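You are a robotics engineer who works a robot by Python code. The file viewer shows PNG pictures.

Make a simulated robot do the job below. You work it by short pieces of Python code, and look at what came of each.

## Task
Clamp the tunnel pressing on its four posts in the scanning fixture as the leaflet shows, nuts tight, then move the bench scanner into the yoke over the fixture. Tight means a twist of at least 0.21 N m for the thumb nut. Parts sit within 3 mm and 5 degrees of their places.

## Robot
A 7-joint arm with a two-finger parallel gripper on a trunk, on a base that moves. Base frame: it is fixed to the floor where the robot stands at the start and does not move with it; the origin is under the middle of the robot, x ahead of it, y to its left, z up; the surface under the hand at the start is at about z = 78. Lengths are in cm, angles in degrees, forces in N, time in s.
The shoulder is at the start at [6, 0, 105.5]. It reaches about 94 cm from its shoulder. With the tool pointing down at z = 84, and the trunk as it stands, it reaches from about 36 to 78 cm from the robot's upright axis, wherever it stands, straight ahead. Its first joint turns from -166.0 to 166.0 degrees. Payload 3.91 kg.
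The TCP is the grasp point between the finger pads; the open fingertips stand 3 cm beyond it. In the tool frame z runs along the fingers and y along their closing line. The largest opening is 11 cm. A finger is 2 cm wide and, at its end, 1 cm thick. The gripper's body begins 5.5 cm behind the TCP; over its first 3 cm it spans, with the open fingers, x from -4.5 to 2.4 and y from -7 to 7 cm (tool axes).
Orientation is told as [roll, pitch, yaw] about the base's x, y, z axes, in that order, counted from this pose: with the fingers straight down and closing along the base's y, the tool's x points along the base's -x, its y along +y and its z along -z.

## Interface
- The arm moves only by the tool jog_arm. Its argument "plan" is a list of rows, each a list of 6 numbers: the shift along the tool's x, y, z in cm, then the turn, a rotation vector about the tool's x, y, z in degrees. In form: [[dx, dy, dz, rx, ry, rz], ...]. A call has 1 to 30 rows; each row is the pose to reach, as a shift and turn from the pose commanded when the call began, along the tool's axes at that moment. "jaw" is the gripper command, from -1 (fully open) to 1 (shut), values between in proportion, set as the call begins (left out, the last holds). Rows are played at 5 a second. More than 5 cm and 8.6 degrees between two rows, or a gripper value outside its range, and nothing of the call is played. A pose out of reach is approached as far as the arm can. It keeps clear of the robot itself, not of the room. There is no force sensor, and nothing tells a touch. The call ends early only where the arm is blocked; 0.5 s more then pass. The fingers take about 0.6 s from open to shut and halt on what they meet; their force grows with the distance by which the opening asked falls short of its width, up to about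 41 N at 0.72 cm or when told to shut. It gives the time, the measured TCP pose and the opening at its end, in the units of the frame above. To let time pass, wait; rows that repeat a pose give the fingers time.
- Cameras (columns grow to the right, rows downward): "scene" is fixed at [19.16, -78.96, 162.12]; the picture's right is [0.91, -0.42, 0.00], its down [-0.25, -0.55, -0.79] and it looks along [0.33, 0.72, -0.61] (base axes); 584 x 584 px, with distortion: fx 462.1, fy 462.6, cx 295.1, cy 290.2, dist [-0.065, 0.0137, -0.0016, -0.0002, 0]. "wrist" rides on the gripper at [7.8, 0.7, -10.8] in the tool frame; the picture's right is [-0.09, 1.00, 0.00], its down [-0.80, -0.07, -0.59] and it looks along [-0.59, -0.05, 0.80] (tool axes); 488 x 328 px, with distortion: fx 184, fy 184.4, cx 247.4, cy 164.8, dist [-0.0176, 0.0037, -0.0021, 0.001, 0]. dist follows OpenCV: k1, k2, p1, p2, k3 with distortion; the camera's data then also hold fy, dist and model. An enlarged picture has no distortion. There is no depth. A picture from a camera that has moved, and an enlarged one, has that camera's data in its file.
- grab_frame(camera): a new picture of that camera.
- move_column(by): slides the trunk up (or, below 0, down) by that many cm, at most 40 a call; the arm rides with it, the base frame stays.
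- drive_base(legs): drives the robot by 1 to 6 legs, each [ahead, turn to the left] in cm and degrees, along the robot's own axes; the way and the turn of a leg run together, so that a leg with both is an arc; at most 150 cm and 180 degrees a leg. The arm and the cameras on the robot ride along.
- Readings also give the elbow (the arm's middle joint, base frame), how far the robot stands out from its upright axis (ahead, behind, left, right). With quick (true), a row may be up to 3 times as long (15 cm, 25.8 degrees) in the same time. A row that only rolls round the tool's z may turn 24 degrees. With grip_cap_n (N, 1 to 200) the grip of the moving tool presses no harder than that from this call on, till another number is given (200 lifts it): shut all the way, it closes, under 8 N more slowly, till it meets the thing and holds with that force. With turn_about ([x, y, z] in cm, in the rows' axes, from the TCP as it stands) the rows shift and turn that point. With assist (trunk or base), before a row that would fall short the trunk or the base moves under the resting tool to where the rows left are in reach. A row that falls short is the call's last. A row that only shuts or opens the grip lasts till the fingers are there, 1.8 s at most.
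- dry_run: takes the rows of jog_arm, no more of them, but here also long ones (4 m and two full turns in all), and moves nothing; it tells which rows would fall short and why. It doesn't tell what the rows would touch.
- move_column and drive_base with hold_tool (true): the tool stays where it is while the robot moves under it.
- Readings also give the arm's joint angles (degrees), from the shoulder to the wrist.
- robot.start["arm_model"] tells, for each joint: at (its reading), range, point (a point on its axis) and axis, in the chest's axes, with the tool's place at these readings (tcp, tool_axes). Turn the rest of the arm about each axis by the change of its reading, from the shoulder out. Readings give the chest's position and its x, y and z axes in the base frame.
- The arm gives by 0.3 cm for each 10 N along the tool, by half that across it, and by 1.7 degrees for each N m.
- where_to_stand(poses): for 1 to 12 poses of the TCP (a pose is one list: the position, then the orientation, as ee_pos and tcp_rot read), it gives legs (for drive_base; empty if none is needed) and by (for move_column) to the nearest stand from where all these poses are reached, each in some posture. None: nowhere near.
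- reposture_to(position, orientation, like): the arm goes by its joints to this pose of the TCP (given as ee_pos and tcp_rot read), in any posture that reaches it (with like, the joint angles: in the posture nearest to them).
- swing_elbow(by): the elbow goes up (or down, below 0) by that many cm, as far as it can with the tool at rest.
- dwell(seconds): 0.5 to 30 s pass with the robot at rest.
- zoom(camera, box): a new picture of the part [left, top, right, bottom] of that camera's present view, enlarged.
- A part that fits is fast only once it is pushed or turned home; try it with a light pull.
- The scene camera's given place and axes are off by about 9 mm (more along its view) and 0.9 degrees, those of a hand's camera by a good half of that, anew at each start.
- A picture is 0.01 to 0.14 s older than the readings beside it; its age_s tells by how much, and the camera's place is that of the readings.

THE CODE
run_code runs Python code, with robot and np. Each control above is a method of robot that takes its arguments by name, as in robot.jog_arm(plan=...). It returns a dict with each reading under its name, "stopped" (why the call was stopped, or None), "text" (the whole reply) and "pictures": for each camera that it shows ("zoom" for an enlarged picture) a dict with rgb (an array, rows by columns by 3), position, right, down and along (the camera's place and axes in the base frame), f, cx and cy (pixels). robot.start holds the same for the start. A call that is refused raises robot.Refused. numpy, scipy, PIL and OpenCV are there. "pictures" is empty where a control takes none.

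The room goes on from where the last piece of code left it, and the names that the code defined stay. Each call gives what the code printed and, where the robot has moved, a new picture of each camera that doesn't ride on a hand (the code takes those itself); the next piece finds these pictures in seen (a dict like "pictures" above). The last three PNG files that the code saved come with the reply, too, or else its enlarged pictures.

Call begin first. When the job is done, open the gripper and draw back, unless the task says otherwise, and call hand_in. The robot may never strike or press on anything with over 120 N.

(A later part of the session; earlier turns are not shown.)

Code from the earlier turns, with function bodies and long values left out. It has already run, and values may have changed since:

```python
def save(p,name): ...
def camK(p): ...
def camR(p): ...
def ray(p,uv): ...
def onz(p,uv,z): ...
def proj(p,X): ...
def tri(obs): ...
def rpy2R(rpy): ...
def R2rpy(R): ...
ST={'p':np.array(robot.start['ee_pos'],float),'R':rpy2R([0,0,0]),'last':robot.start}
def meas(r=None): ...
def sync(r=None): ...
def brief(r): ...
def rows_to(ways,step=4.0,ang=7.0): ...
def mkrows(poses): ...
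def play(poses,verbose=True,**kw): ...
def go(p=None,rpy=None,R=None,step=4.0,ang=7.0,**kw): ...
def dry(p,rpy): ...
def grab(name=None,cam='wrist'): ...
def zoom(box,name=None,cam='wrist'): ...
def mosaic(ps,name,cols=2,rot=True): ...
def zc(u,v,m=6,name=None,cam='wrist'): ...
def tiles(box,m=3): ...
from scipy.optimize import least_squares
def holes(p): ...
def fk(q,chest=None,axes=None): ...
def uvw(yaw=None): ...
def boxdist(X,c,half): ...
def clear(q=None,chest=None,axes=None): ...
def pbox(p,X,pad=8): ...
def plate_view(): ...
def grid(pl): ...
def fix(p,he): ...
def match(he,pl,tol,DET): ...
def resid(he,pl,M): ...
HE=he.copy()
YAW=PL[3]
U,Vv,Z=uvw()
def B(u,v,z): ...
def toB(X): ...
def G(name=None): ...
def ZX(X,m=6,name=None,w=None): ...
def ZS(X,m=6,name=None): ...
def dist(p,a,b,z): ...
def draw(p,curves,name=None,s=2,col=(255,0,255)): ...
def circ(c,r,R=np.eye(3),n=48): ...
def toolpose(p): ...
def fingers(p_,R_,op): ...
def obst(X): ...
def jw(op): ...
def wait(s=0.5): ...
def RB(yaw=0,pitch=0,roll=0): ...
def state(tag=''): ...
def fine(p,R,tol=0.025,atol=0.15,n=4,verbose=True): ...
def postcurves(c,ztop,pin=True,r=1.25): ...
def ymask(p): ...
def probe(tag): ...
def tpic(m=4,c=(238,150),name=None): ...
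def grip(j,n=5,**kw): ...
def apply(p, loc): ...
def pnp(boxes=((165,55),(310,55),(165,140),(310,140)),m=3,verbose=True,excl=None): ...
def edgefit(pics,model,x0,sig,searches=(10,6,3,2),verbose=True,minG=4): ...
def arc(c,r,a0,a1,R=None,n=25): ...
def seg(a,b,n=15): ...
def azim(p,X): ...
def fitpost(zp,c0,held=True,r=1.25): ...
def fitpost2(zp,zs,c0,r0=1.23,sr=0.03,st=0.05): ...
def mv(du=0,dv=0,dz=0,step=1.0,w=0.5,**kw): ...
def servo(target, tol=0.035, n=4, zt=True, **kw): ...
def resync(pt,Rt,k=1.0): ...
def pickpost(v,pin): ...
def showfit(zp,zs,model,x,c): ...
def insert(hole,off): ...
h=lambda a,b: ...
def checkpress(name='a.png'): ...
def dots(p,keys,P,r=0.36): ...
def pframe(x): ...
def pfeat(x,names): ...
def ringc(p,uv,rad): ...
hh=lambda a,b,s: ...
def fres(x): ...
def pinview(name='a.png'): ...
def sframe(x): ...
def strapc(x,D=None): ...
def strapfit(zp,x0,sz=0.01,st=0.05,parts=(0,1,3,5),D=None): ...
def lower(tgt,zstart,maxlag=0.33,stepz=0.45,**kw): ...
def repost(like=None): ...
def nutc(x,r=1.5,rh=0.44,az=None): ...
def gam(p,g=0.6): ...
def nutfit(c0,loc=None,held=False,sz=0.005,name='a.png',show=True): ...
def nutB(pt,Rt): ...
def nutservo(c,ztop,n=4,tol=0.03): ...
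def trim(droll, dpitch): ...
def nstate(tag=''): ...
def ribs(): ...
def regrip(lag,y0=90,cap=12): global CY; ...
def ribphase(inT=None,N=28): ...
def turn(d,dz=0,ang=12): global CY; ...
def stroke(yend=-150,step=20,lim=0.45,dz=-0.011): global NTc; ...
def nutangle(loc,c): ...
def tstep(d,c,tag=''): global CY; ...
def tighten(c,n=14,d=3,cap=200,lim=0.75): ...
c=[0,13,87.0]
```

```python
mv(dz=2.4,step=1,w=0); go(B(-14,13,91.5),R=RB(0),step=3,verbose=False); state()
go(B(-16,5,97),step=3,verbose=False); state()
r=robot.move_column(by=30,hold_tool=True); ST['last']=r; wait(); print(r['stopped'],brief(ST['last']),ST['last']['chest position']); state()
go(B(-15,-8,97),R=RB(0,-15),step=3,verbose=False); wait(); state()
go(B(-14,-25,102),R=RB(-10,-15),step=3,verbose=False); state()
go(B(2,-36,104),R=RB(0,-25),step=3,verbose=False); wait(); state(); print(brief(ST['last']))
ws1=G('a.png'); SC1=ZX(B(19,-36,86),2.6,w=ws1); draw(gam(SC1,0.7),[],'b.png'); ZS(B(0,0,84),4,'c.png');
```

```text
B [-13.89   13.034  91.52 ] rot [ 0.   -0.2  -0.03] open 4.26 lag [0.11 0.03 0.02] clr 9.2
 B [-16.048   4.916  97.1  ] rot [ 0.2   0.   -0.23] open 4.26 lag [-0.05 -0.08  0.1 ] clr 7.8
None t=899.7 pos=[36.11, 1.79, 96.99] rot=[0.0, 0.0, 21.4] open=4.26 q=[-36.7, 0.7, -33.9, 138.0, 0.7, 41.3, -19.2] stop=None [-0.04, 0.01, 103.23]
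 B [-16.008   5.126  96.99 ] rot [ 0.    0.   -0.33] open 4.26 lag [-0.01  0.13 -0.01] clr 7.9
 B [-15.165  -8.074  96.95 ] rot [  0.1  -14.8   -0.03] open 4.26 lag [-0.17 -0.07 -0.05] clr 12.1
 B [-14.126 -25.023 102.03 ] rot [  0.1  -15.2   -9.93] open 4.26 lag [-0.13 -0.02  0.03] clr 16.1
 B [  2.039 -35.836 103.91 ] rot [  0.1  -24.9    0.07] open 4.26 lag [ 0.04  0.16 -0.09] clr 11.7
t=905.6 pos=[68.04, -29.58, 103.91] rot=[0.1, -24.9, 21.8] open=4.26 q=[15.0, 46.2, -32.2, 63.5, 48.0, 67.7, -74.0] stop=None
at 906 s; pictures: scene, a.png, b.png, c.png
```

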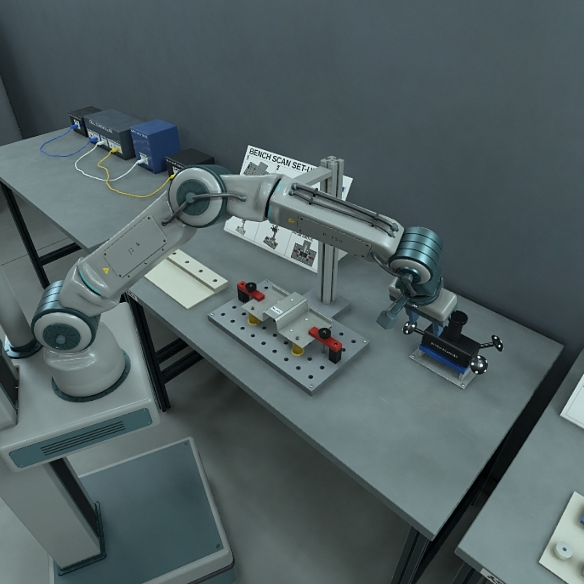

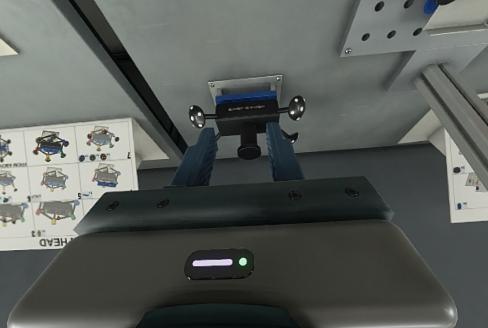

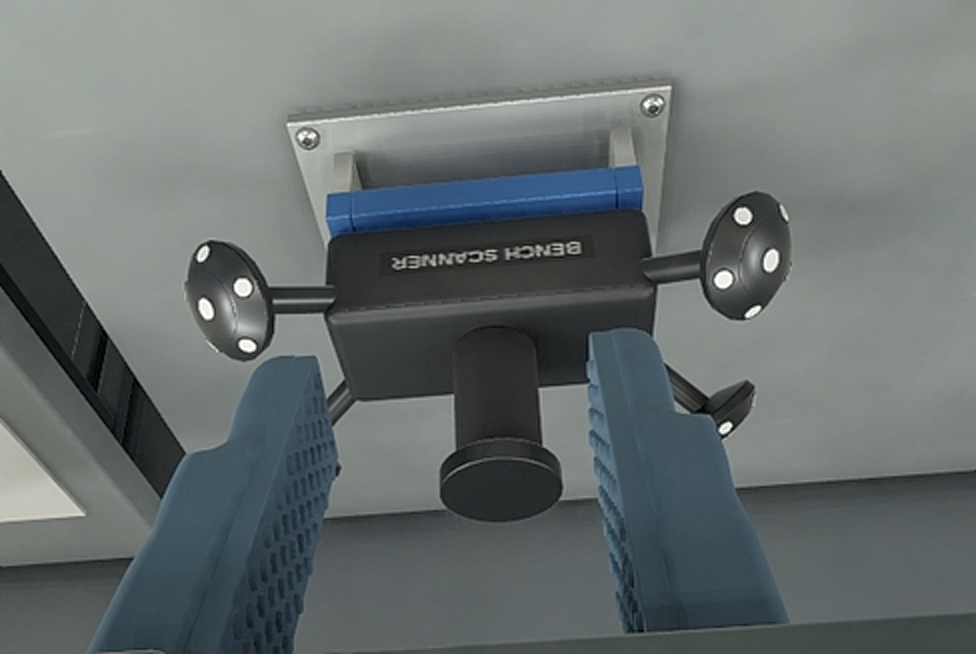

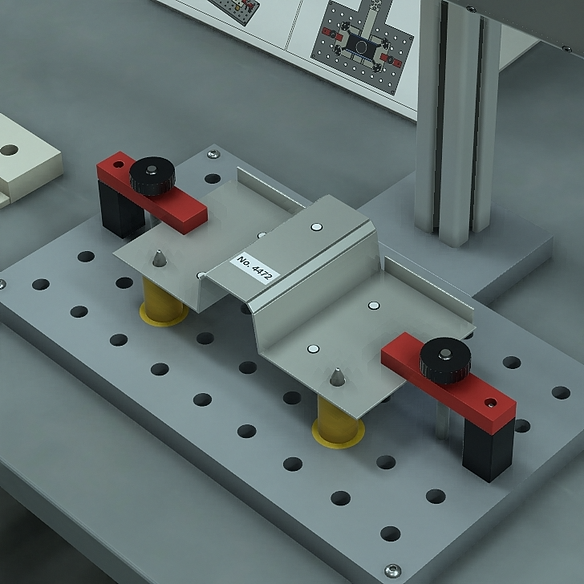

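```python
SC2=ZS(B(19,-37,85),5.2); draw(gam(SC2,0.7),[],'a.png',s=2);
```

```text
at 906 s; pictures: a.png
```

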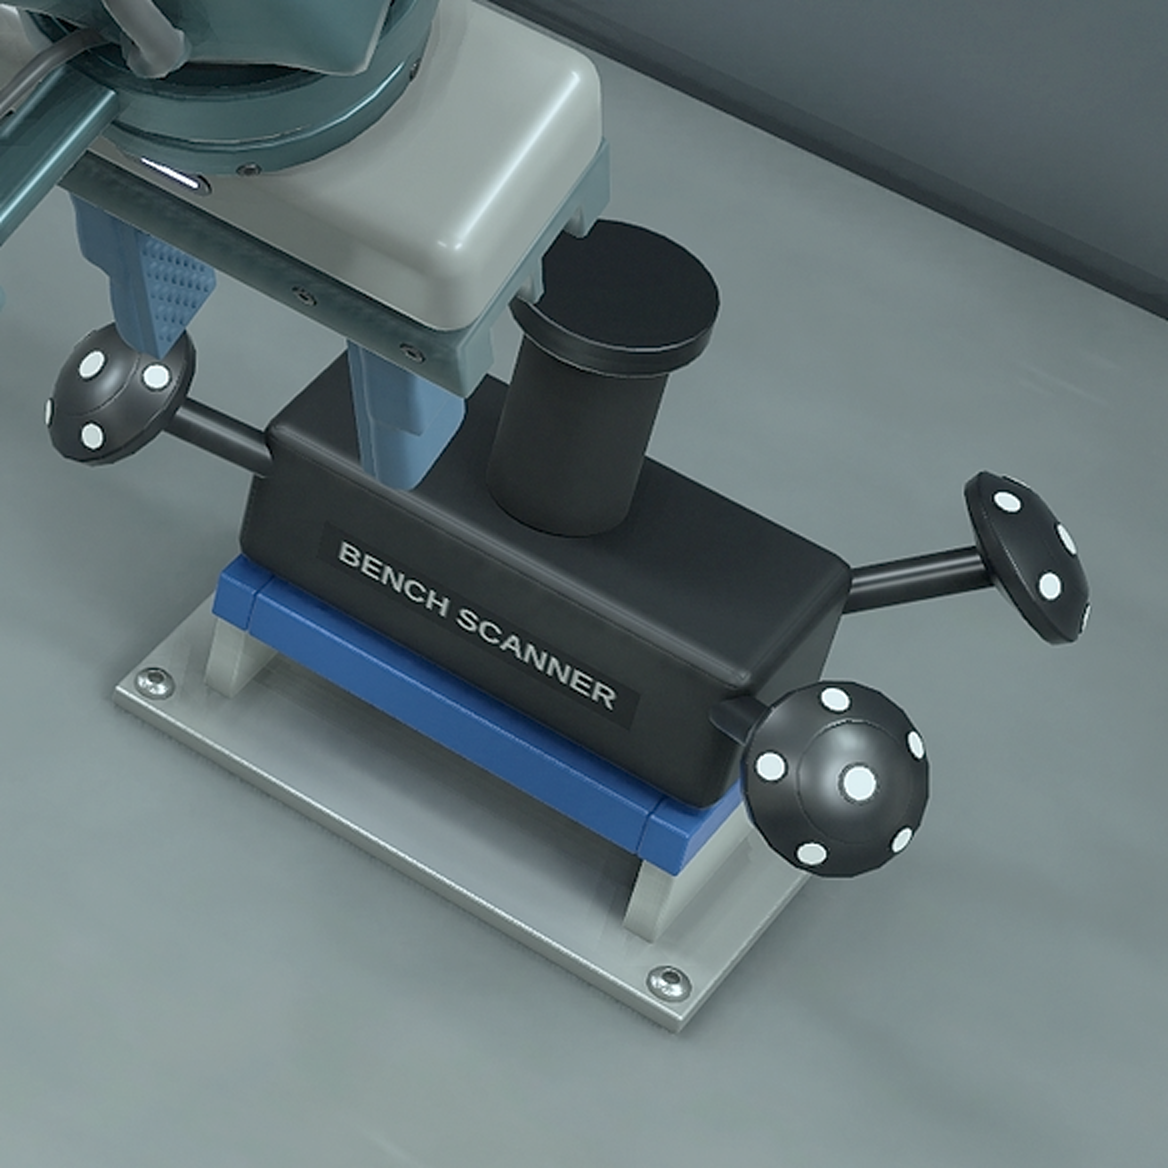

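```python
O={'screwL':[(SC1,h(652,105)),(SC2,h(153,680))],'screwR':[(SC1,h(307,138)),(SC2,h(670,980))],
'baseL':[(SC1,h(672,85)),(SC2,h(113,689))],'baseR':[(SC1,h(288,122)),(SC2,h(680,1019))],
'dockTL':[(SC1,h(642,191)),(SC2,h(220,574))],'dockTR':[(SC1,h(326,221)),(SC2,h(688,839))],
'dockBL':[(SC1,h(638,167)),(SC2,h(212,613))],'dockBR':[(SC1,h(328,194)),(SC2,h(677,878))],
'ballFR':[(SC1,h(206,308)),(SC2,h(859,783))],'ballFL':[(SC1,h(771,260)),(SC2,h(91,364))],
'cap':[(SC1,h(501,490)),(SC2,h(620,283))],
'bodyTR':[(SC1,h(334,318)),(SC2,h(742,678))],'bodyTL':[(SC1,h(648,290)),(SC2,h(275,425))]}
SP={}
for k,o in O.items():
    X,e=tri(o); SP[k]=toB(X); print(k,SP[k],np.round(e,2))
print('cap d',dist(SC1,h(440,488),h(563,490),SP['cap'][2]))
kc=B(*SP['cap'])
poses=[[*map(float,kc+Z*dz),0,0,YAW] for dz in (0,9)]+[[*map(float,B(0,0,z_)),0,0,YAW] for z_ in (130,138)]
print(robot.where_to_stand(poses=poses[:2])['text']); print(robot.where_to_stand(poses=poses)['text'])
```

```text
screwL [ 15.079 -29.203  78.979] [0. 0.]
screwR [ 15.382 -42.743  78.66 ] [0.03 0.03]
baseL [ 14.827 -28.365  78.257] [0.01 0.01]
baseR [ 14.82  -43.375  78.327] [0.02 0.02]
dockTL [ 15.945 -29.92   82.518] [0.04 0.04]
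dockTR [ 16.094 -41.988  82.388] [0.07 0.07]
dockBL [ 16.027 -29.909  81.127] [0.04 0.04]
dockBR [ 16.174 -41.987  80.933] [0.01 0.01]
ballFR [ 14.224 -45.414  88.192] [0.03 0.03]
ballFL [ 14.286 -26.409  88.14 ] [0.02 0.02]
cap [ 19.588 -35.92   93.012] [0.04 0.04]
bodyTR [ 17.048 -41.719  86.55 ] [0.03 0.03]
bodyTL [ 16.46  -30.176  87.073] [0.07 0.07]
cap d 4.451032157649275
legs: [[0.0, -18.4], [23.72, 0.0], [0.0, 18.4]]
by: 10.0
legs: [[0.0, -18.4], [23.72, 0.0], [0.0, 18.4]]
by: 10.0
at 906 s; pictures: scene
```

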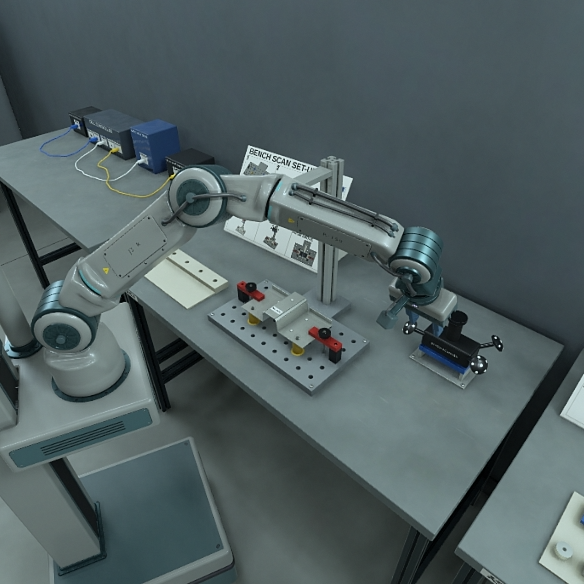

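```python
go(B(-12,-28,110),R=RB(0),step=3,jaw=-1,verbose=False); state()
r=robot.move_column(by=10,hold_tool=True); ST['last']=r; print(r['stopped'],r['chest position'],r['joint angles'])
r=robot.drive_base(legs=[[0,-50]],hold_tool=True); ST['last']=r; print(r['text']); print(clear())
```

```text
B [-12.015 -28.018 109.92 ] rot [0.   0.1  0.07] open 11.0 lag [-0.01 -0.02 -0.08] clr 15.1
None [0.03, 0.11, 113.27] [0.3, 35.6, -44.7, 91.5, 26.8, 64.3, -73.3]
clock: 917.1
ee_pos: [52.0, -27.61, 109.99]
tcp_rot: [0.0, 0.0, 21.5]
opening: 11.0
joint angles: [-45.8, 31.1, -29.8, 92.3, 17.1, 61.1, -60.3]
elbow: [26.34, -7.98, 144.32]
trunk travel left (down, up): [-58.0, 3.0]
robot x, y, heading: [0.1, -0.16, -50.1]
stands out: [61.5, 25.6, 27.0, 25.8]
chest position: [0.12, -0.1, 113.33]
chest axes: [[0.6419, -0.7668, 0.0], [0.7668, 0.6419, -0.0001], [0.0001, 0.0001, 1.0]]
{'upper': 27.9, 'fore1': 23.8, 'fore2': 20.1, 'wrist': 18.9, 'body': 15.3, 'cam': 22.6, 'fing': 17.1}
at 917 s; pictures: scene
```

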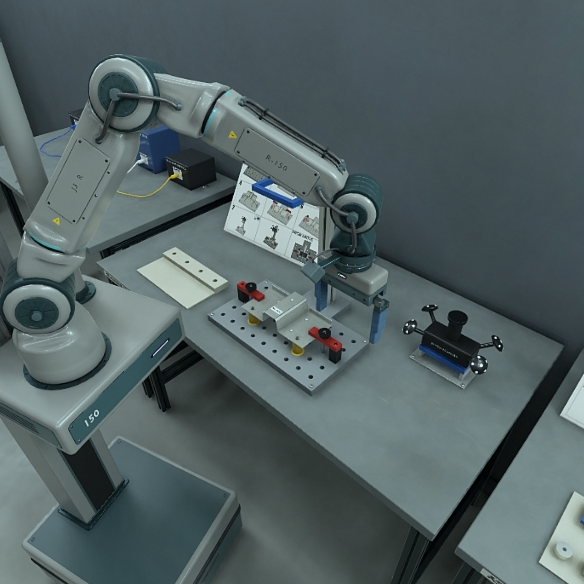

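```python
r=robot.drive_base(legs=[[17,0]],hold_tool=True); ST['last']=r; print(r['text']); wait(); sync(); state()
for p in [B(19.3,-35.95,104),B(19.3,-35.95,94.5),B(0,0,138),B(0,0,132)]: print(dry(p,[0,0,YAW]))
```

```text
clock: 921.1
ee_pos: [51.99, -27.45, 110.01]
tcp_rot: [0.0, 0.0, 21.5]
opening: 11.0
joint angles: [-61.2, 9.9, -28.4, 121.9, 6.2, 49.6, -42.4]
elbow: [24.82, -17.68, 150.2]
trunk travel left (down, up): [-58.0, 3.0]
robot x, y, heading: [10.74, -13.09, -49.9]
stands out: [44.5, 25.2, 27.7, 25.8]
chest position: [11.03, -13.06, 113.49]
chest axes: [[0.6424, -0.7664, 0.0002], [0.7664, 0.6424, -0.0001], [0.0, 0.0002, 1.0]]
 B [-12.08  -27.938 110.01 ] rot [ 0.    0.   -0.23] open 11.0 lag [0. 0. 0.] clr 15.1
every row is in reach
every row is in reach
every row is in reach
every row is in reach
at 922 s; pictures: scene
```

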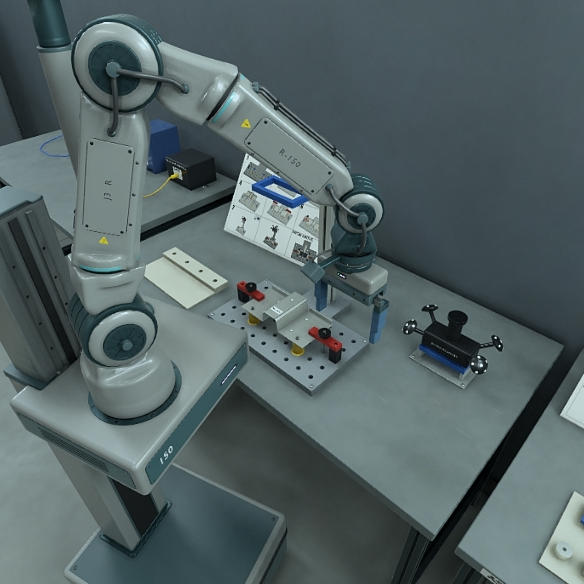

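```python
go(B(-8,-26,137),R=RB(0),verbose=False); state(); go(B(0,0,137),verbose=False); wait(); state(); print(brief(ST['last']))
go(B(0,0,132.3),step=2,verbose=False); wait(); state()
wy=G('a.png'); YW=ZX(B(0,0,119),3.4,w=wy); YS=ZS(B(0,0,119),6)
def rect(c,hx,hy,yaw=0,n=16):
    e1=np.cos(np.radians(yaw))*U+np.sin(np.radians(yaw))*Vv; e2=np.cross(Z,e1); C=[B(*c)+e1*a*hx+e2*b*hy for a,b in [(1,1),(1,-1),(-1,-1),(-1,1)]]
    return [seg(C[i],C[(i+1)%4],n+2)[1:-1] for i in range(4)]   # back,right,front,left
cs=rect([0.05,0,119.4],3.2,6.03)+rect([0.05,0,119.4],2.2,5.03)
draw(YW,cs,'b.png'); draw(YS,cs,'c.png',s=1.6);
```

```text
B [ -7.85 -26.05 136.99] rot [ 0.    0.   -0.23] open 11.0 lag [ 0.15 -0.05 -0.01] clr 20.0
 B [ -0.026  -0.178 136.94 ] rot [ 0.   -0.1  -0.13] open 11.0 lag [-0.03 -0.18 -0.06] clr 14.6
t=926.0 pos=[52.92, 2.78, 136.94] rot=[0.0, -0.1, 21.6] open=11.0 q=[-87.3, 7.7, -10.4, 77.3, 1.4, 95.1, 5.6] stop=None
 B [  0.126  -0.013 132.27 ] rot [ 0.   -0.1  -0.13] open 11.0 lag [ 0.13 -0.01 -0.03] clr 9.9
at 927 s; pictures: scene, a.png, b.png, c.png
```

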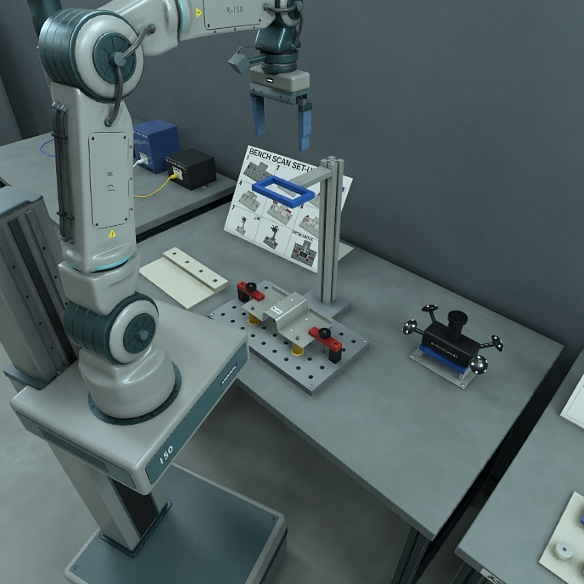

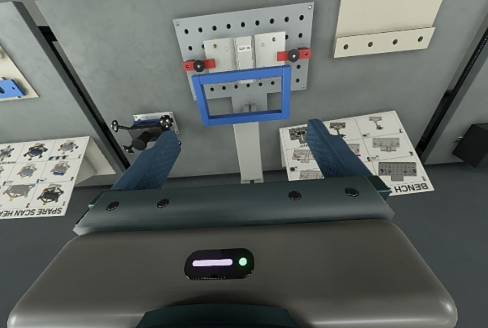

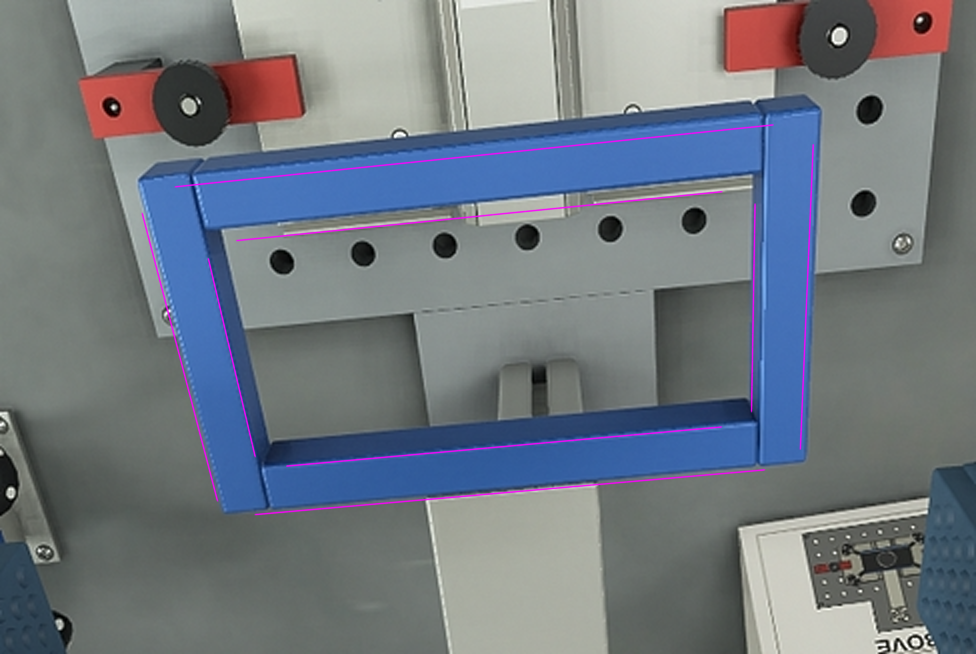

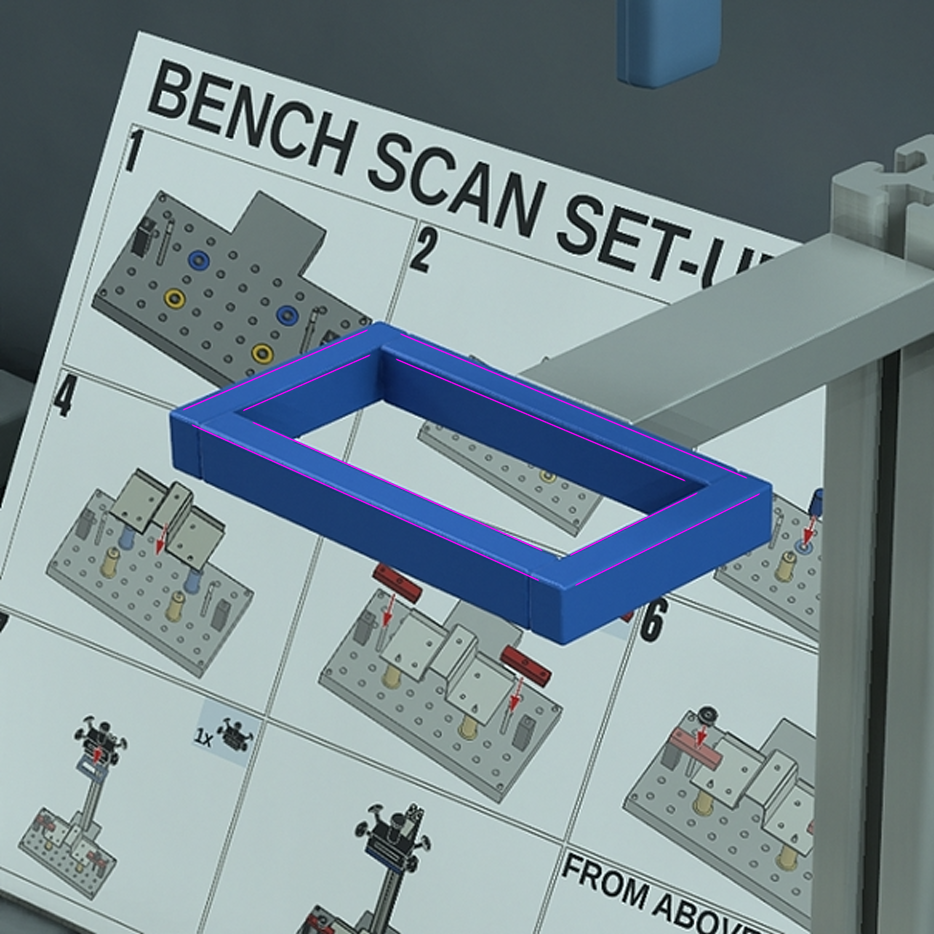

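```python
def ypts(x):
    c=x[:3]; return {k:B(c[0]+a*x[3+2*i],c[1]+b*x[4+2*i],c[2]-dz*x[7]) for k,(i,a,b,dz) in dict(oFL=(0,-1,1,0),oFR=(0,-1,-1,0),oBL=(0,1,1,0),oBR=(0,1,-1,0),iFL=(1,-1,1,0),iFR=(1,-1,-1,0),iBL=(1,1,1,0),iBR=(1,1,-1,0),bFL=(0,-1,1,1),bFR=(0,-1,-1,1),bBR=(0,1,-1,1),ibBL=(1,1,1,1),ibBR=(1,1,-1,1)).items()}
ow={'oFL':h(820,110),'oFR':h(138,180),'oBL':h(806,461),'oBR':h(224,512),'iFL':h(758,174),'iFR':h(207,229),'iBL':h(756,421),'iBR':h(262,465),'bFL':h(809,95),'bFR':h(155,163),'ibBL':h(749,399),'ibBR':h(272,442)}
osn={k:hh(*v,1.6) for k,v in {'oFL':(169,414),'oFR':(564,590),'oBL':(379,321),'oBR':(772,483),'iBL':(381,347),'iFR':(562,559),'bFL':(174,467),'bFR':(566,645),'ibBL':(383,399)}.items()}
def f(x):
    P=ypts(x); yw_=fix(YW,x[8:14])
    return np.r_[np.concatenate([proj(yw_,P[k])[0]-uv for k,uv in ow.items()]),np.concatenate([proj(YS,P[k])[0]-uv for k,uv in osn.items()]),x[8:11]/0.15,x[11:14]/0.15]
s=least_squares(f,np.r_[0,0,119.45,3.25,6.05,2.25,5.05,1.4,np.zeros(6)]); print(s.x,np.round(s.fun,1)); YX=s.x.copy()
print('tool by yoke',toB(toolpose(fix(YW,YX[8:]))[0]),'cmd',toB(ST['p']),'read',toB(meas()[0]))
go(B(0,0,137),step=3,verbose=False); go(B(-4,-28,134),verbose=False); go(B(4,-35,112),verbose=False); state()
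go(B(19.3,-35.95,104),step=3,verbose=False); wait(); state(); print(brief(ST['last']))
ws2=G('a.png'); SC3=ZX(B(19.3,-36,86),2.6,w=ws2)
def scanc(c=(19.28,-35.95),zt=82.45,yaw=0):
    return rect([c[0],c[1],zt],3.25,6.05,yaw)+[circ(B(c[0],c[1],zt+10.6),2.2)]
draw(gam(SC3,0.7),scanc(),'b.png');
```

```text
[  0.07   -0.021 119.453   3.231   6.053   2.293   5.042   1.277  -0.073   0.154   0.023  -0.05   -0.06   -0.045] [ 0.5 -0.4 -0.   0.  -0.5 -0.   0.1 -0.1  1.6 -0.2 -0.3  0.4  0.1  0.1 -0.2  0.3 -0.6  0.6 -0.1  0.7 -0.9 -0.6 -0.1 -0.5  0.3 -0.8 -0.1 -0.3  0.6
  0.4  1.2  1.4  0.2  0.3 -1.1 -0.5 -0.4 -0.7 -1.  -0.   0.2  0.5 -0.5  1.   0.2 -0.3 -0.4 -0.3]
tool by yoke [  0.054  -0.045 132.39 ] cmd [  0.    0.  132.3] read [  0.126  -0.013 132.27 ]
 B [  4.029 -35.112 112.   ] rot [ 0.1   0.2  -0.33] open 11.0 lag [ 0.03 -0.11  0.  ] clr 20.1
 B [ 19.209 -35.973 104.03 ] rot [ 0.    0.   -0.23] open 11.0 lag [-0.09 -0.02  0.03] clr 9.9
t=934.4 pos=[84.04, -23.35, 104.03] rot=[0.0, 0.0, 21.5] open=11.0 q=[-51.9, 60.5, -18.1, 44.6, 16.2, 76.7, -32.6] stop=None
at 934 s; pictures: scene, a.png, b.png
```

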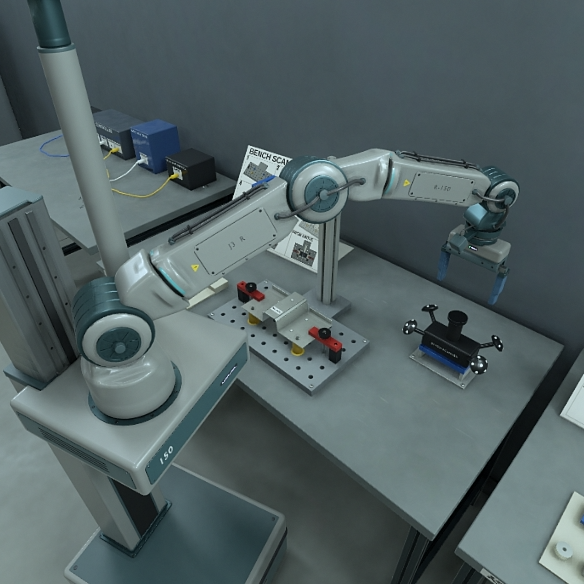

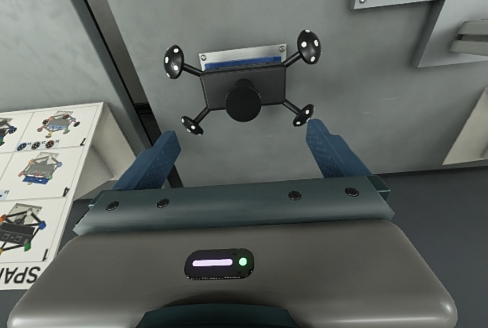

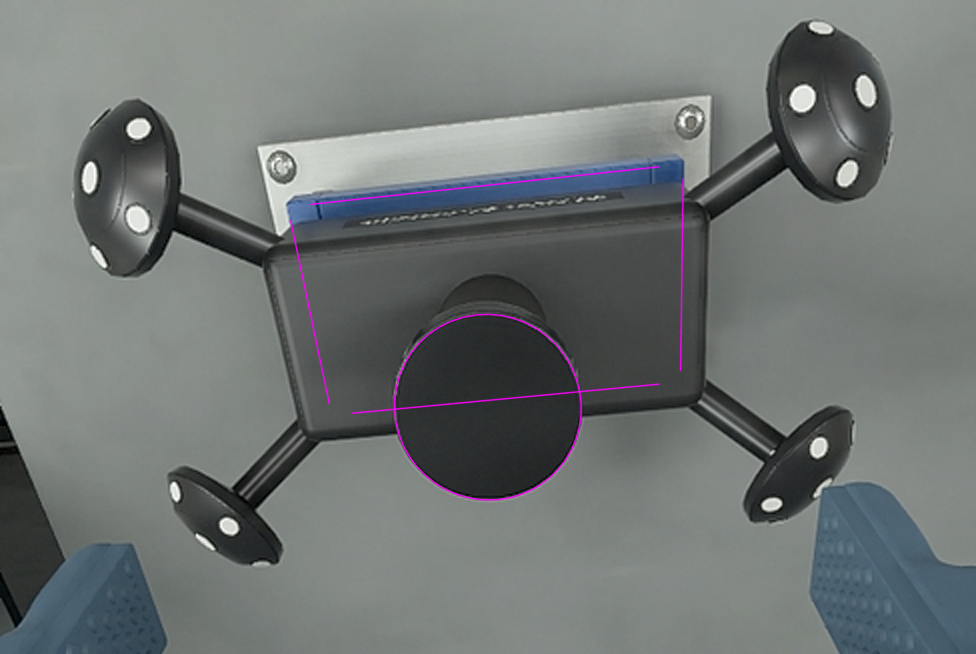

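```python
go(B(19.35,-35.95,98),R=RB(0.2),jaw=jw(6.6),step=2,verbose=False); go(B(19.35,-35.95,92.8),step=1.3,verbose=False); wait(); state()
w=G(); zp=fix(zc(240,150,4),HE); pt,Rt=toolpose(zp)
az=azim(zp,B(19.3,-35.95,93))
x=edgefit([gam(zp)],lambda x,k:[arc(B(*x[:3]),2.2,az-80,az+80,n=40)],[19.28,-35.95,93.05],[0.3,0.3,0.02]); print('cap in tool',Rt.T@(B(*x)-pt))
draw(gam(zp),[circ(B(*x),2.2)],'a.png')
DK=fix(zc(240,72,2.8),HE); draw(gam(DK),scanc(),'b.png');
```

```text
B [ 19.393 -35.971  92.79 ] rot [ 0.    0.   -0.03] open 6.59 lag [ 0.04 -0.02 -0.01] clr 7.2
fit [ 19.181 -35.873  93.541] n 40 med 0.5
cap in tool [ 0.22   0.066 -0.782]
at 937 s; pictures: scene, a.png, b.png
```

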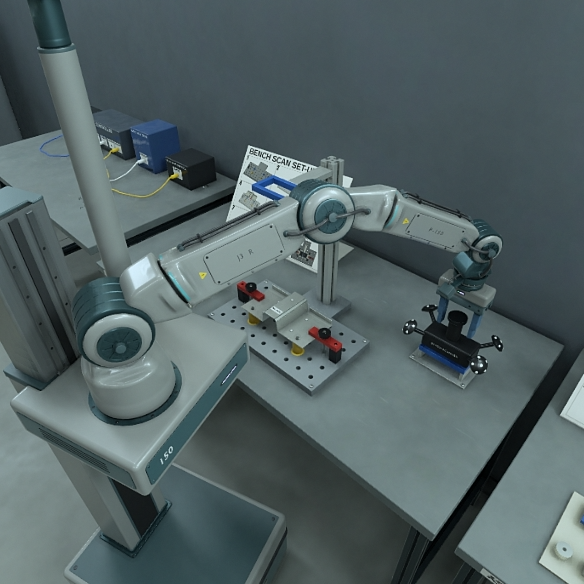

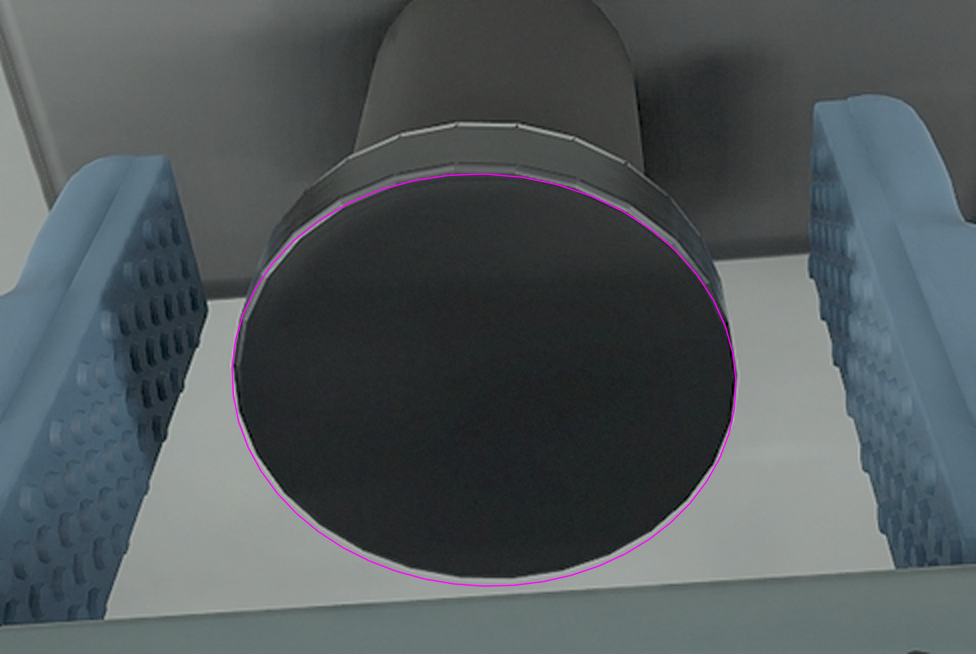

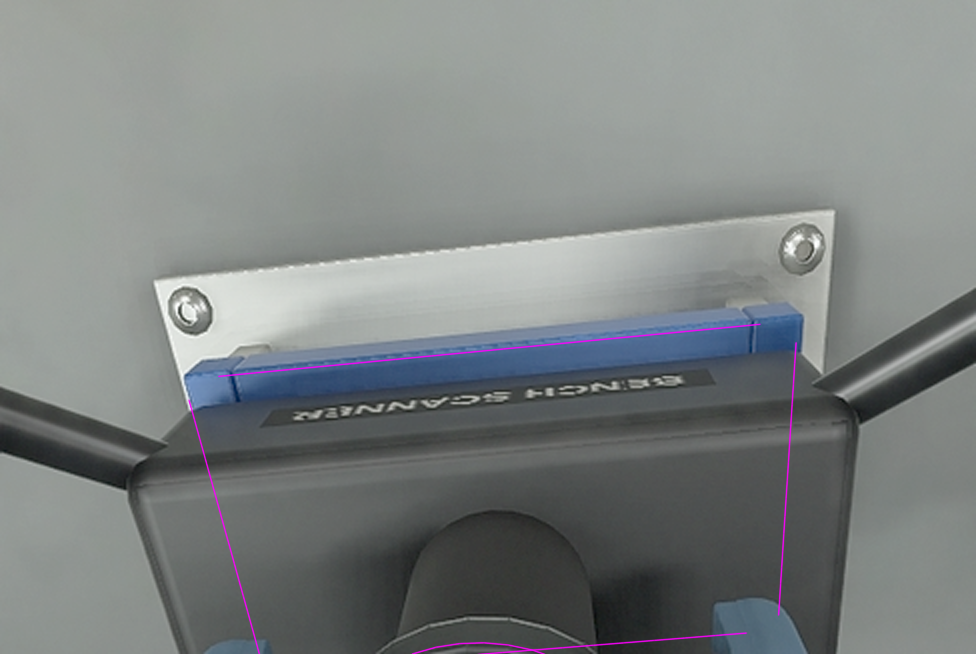

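```python
grip(1,7,grip_cap_n=200); wait(); state()
DK=fix(zc(240,72,2.8),HE); CP0=fix(zc(240,140,3),HE); DKS=ZS(B(19.3,-36,86),5.2)
mv(dz=0.5,step=0.25); state(); mv(dz=0.7,step=0.35); state()
CP1=fix(zc(240,140,3),HE); DK1=fix(zc(240,72,2.8),HE)
mosaic([gam(p) for p in (CP0,CP1,DK,DK1)],'a.png',rot=False)
s1=ZS(B(19.3,-36,86),5.2); mosaic([gam(DKS,0.7),gam(s1,0.7)],'b.png',rot=False)
```

```text
B [ 19.422 -35.95   92.77 ] rot [ 0.    0.1  -0.03] open 4.35 lag [ 0.07 -0.   -0.03] clr 7.2
 B [ 19.53  -36.058  93.05 ] rot [ 0.    0.1  -0.03] open 4.35 lag [ 0.18 -0.11 -0.25] clr 7.3
 B [ 19.396 -36.015  93.95 ] rot [ 0.    0.1  -0.03] open 4.35 lag [ 0.05 -0.07 -0.05] clr 7.6
at 943 s; pictures: scene, a.png, b.png
```

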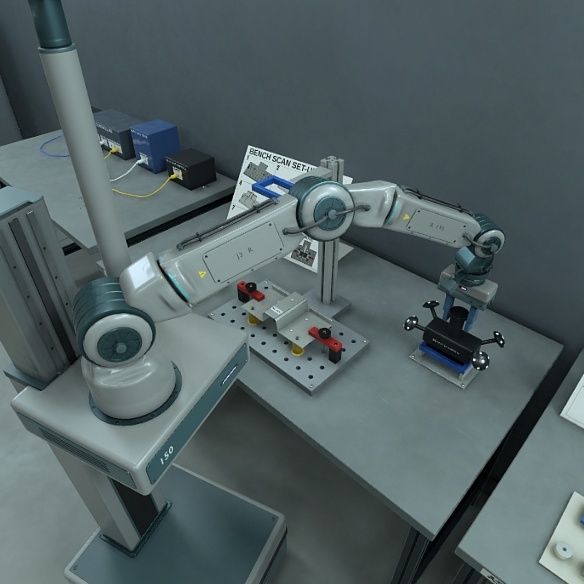

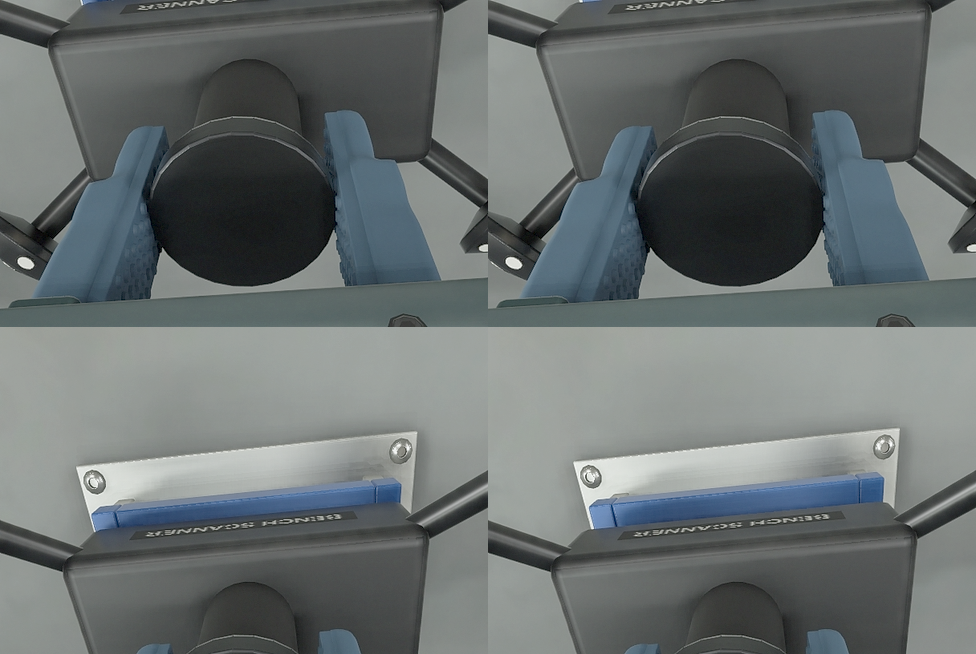

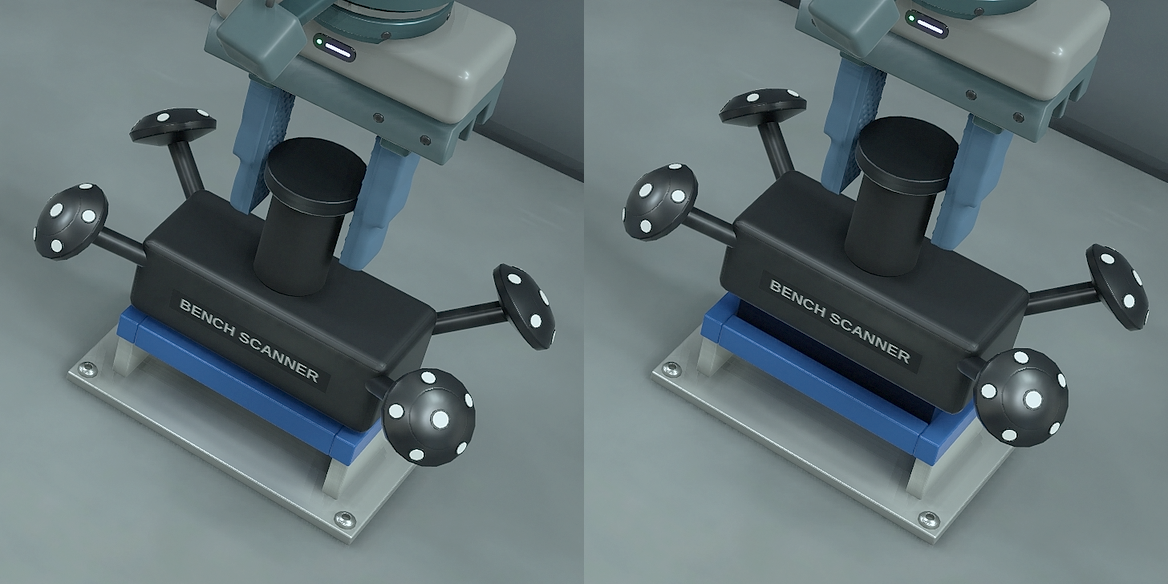

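```python
mv(dz=2,step=0.5); state(); mv(dz=3,step=1); state()
CP2=fix(zc(240,140,3),HE); s2=ZS(B(19.3,-36,86),6)
mosaic([gam(p) for p in (CP0,CP2)],'a.png',rot=False); draw(gam(s2,0.6),[],'b.png',s=2);
```

```text
B [ 19.484 -36.093  95.97 ] rot [ 0.    0.1  -0.03] open 4.35 lag [ 0.13 -0.14 -0.03] clr 8.0
 B [ 19.549 -36.011  98.99 ] rot [ 0.    0.1  -0.03] open 4.35 lag [ 0.2  -0.06 -0.01] clr 8.7
at 946 s; pictures: scene, a.png, b.png
```

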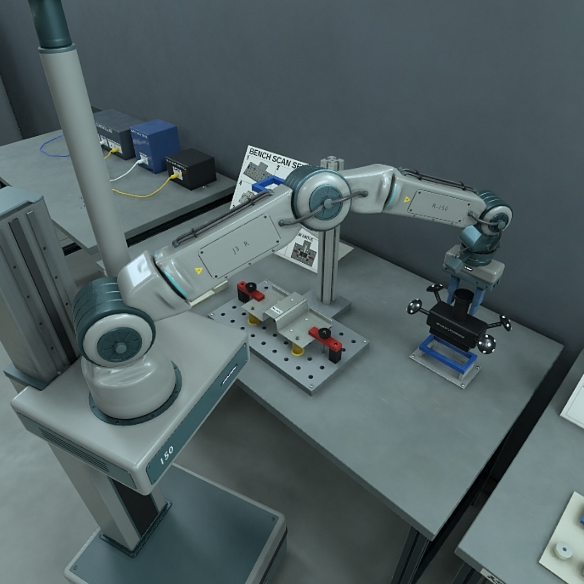

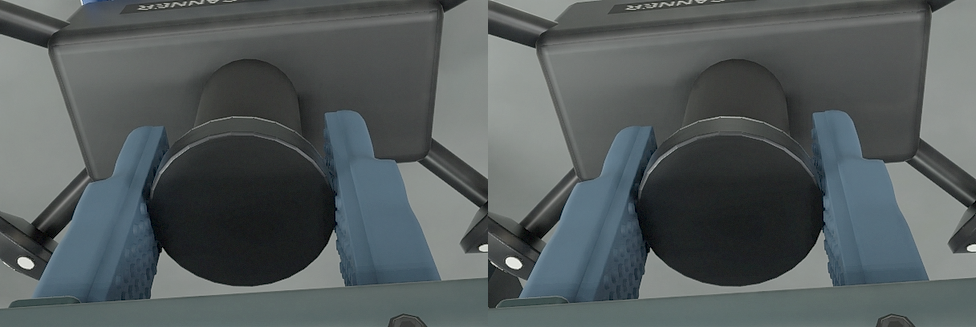

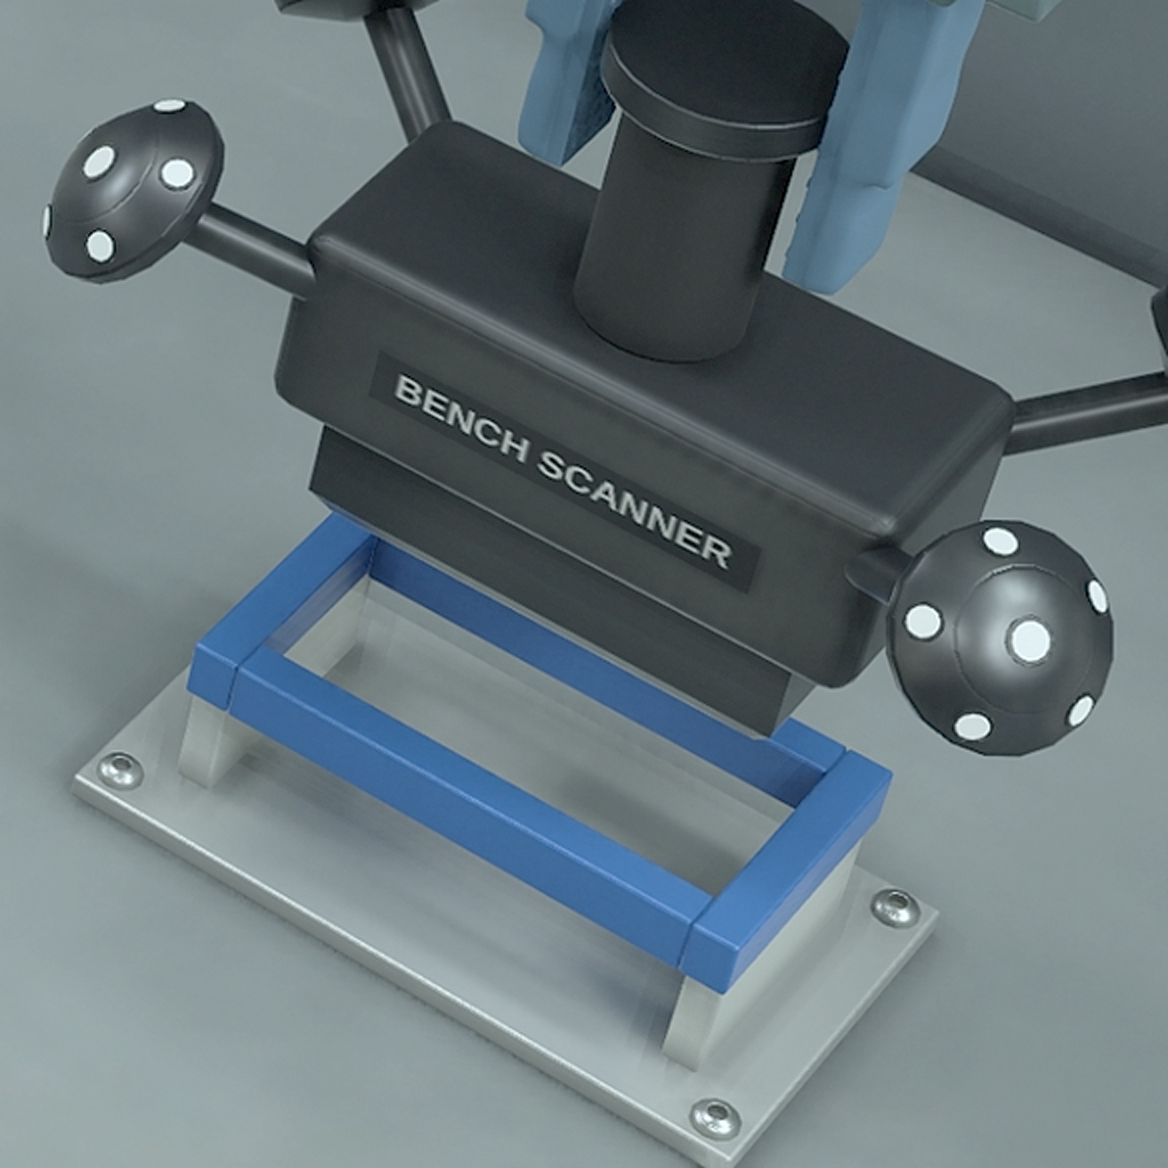

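```python
def framefit(zp,c0,name=None,sz=0.3):
    def mod(x,k):
        c=x[:3]; t=rect(c,3.24,6.05,x[3],n=30); b=rect([c[0],c[1],c[2]-1.33],3.24,6.05,x[3],n=30)
        e1=np.cos(np.radians(x[3]))*U+np.sin(np.radians(x[3]))*Vv; e2=np.cross(Z,e1); o=B(*c)
        L=[b[2]]
        for s_ in (1,-1):
            p=o-e1*3.24+e2*s_*6.05
            L+=[seg(p+e1*0.1,p+e1*0.6,6),seg(p-Z*0.2,p-Z*1.15,6)]
        return L
    x=edgefit([gam(zp)],mod,c0,[0.3,0.3,sz,1.0],searches=(6,4,2))
    pt,Rt=toolpose(zp); inT=Rt.T@(B(*x[:3])-pt); dy=x[3]-(R2rpy(Rt)[2]-YAW); print('frame in tool',inT,'yaw',round(dy,2),'tool rpy',R2rpy(Rt)-[0,0,YAW])
    if name: draw(gam(zp),mod(x,0),name)
    return x,inT,dy
xd,REF,REFy=framefit(DK,[19.28,-35.95,82.45,0.2],'a.png')
go(B(12,-36,104),step=2,verbose=False); go(B(2,-34,114),step=2.5,verbose=False); state()
go(B(-2,-28,135),step=2.5,verbose=False); state()
CP3=fix(zc(240,140,3),HE); print('change in grip',np.abs(CP3['rgb'][100:300,140:350].astype(float)-CP0['rgb'][100:300,140:350]).mean())
go(B(0.17,-0.02,135),R=RB(0),step=2,verbose=False); wait(); state()
YK=fix(zc(240,72,2.8),HE); xy,inT,dy=framefit(YK,[0.07,-0.02,119.45,0],'b.png')
s3=ZS(B(0,0,123),4.5); draw(gam(s3,0.7),[],'c.png',s=1.6);
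```

```text
fit [ 19.124 -35.904  82.734   0.087] n 54 med 0.2
frame in tool [ 0.293  0.015 10.006] yaw -0.03 tool rpy [0.019 0.069 0.117]
 B [  2.    -34.098 113.94 ] rot [ 0.    0.1  -0.03] open 4.35 lag [-0.   -0.1  -0.06] clr 19.0
 B [ -1.924 -27.981 134.92 ] rot [ 0.    0.1  -0.03] open 4.35 lag [ 0.08  0.02 -0.08] clr 19.3
change in grip 8.10326984126984
 B [  0.113  -0.018 135.17 ] rot [ 0.    0.   -0.03] open 4.35 lag [-0.06  0.    0.17] clr 12.6
fit [  0.043  -0.105 119.398  -0.058] n 54 med 0.22
frame in tool [ 0.156  0.113 15.764] yaw -0.14 tool rpy [-0.028 -0.021  0.081]
at 956 s; pictures: scene, a.png, b.png, c.png
```

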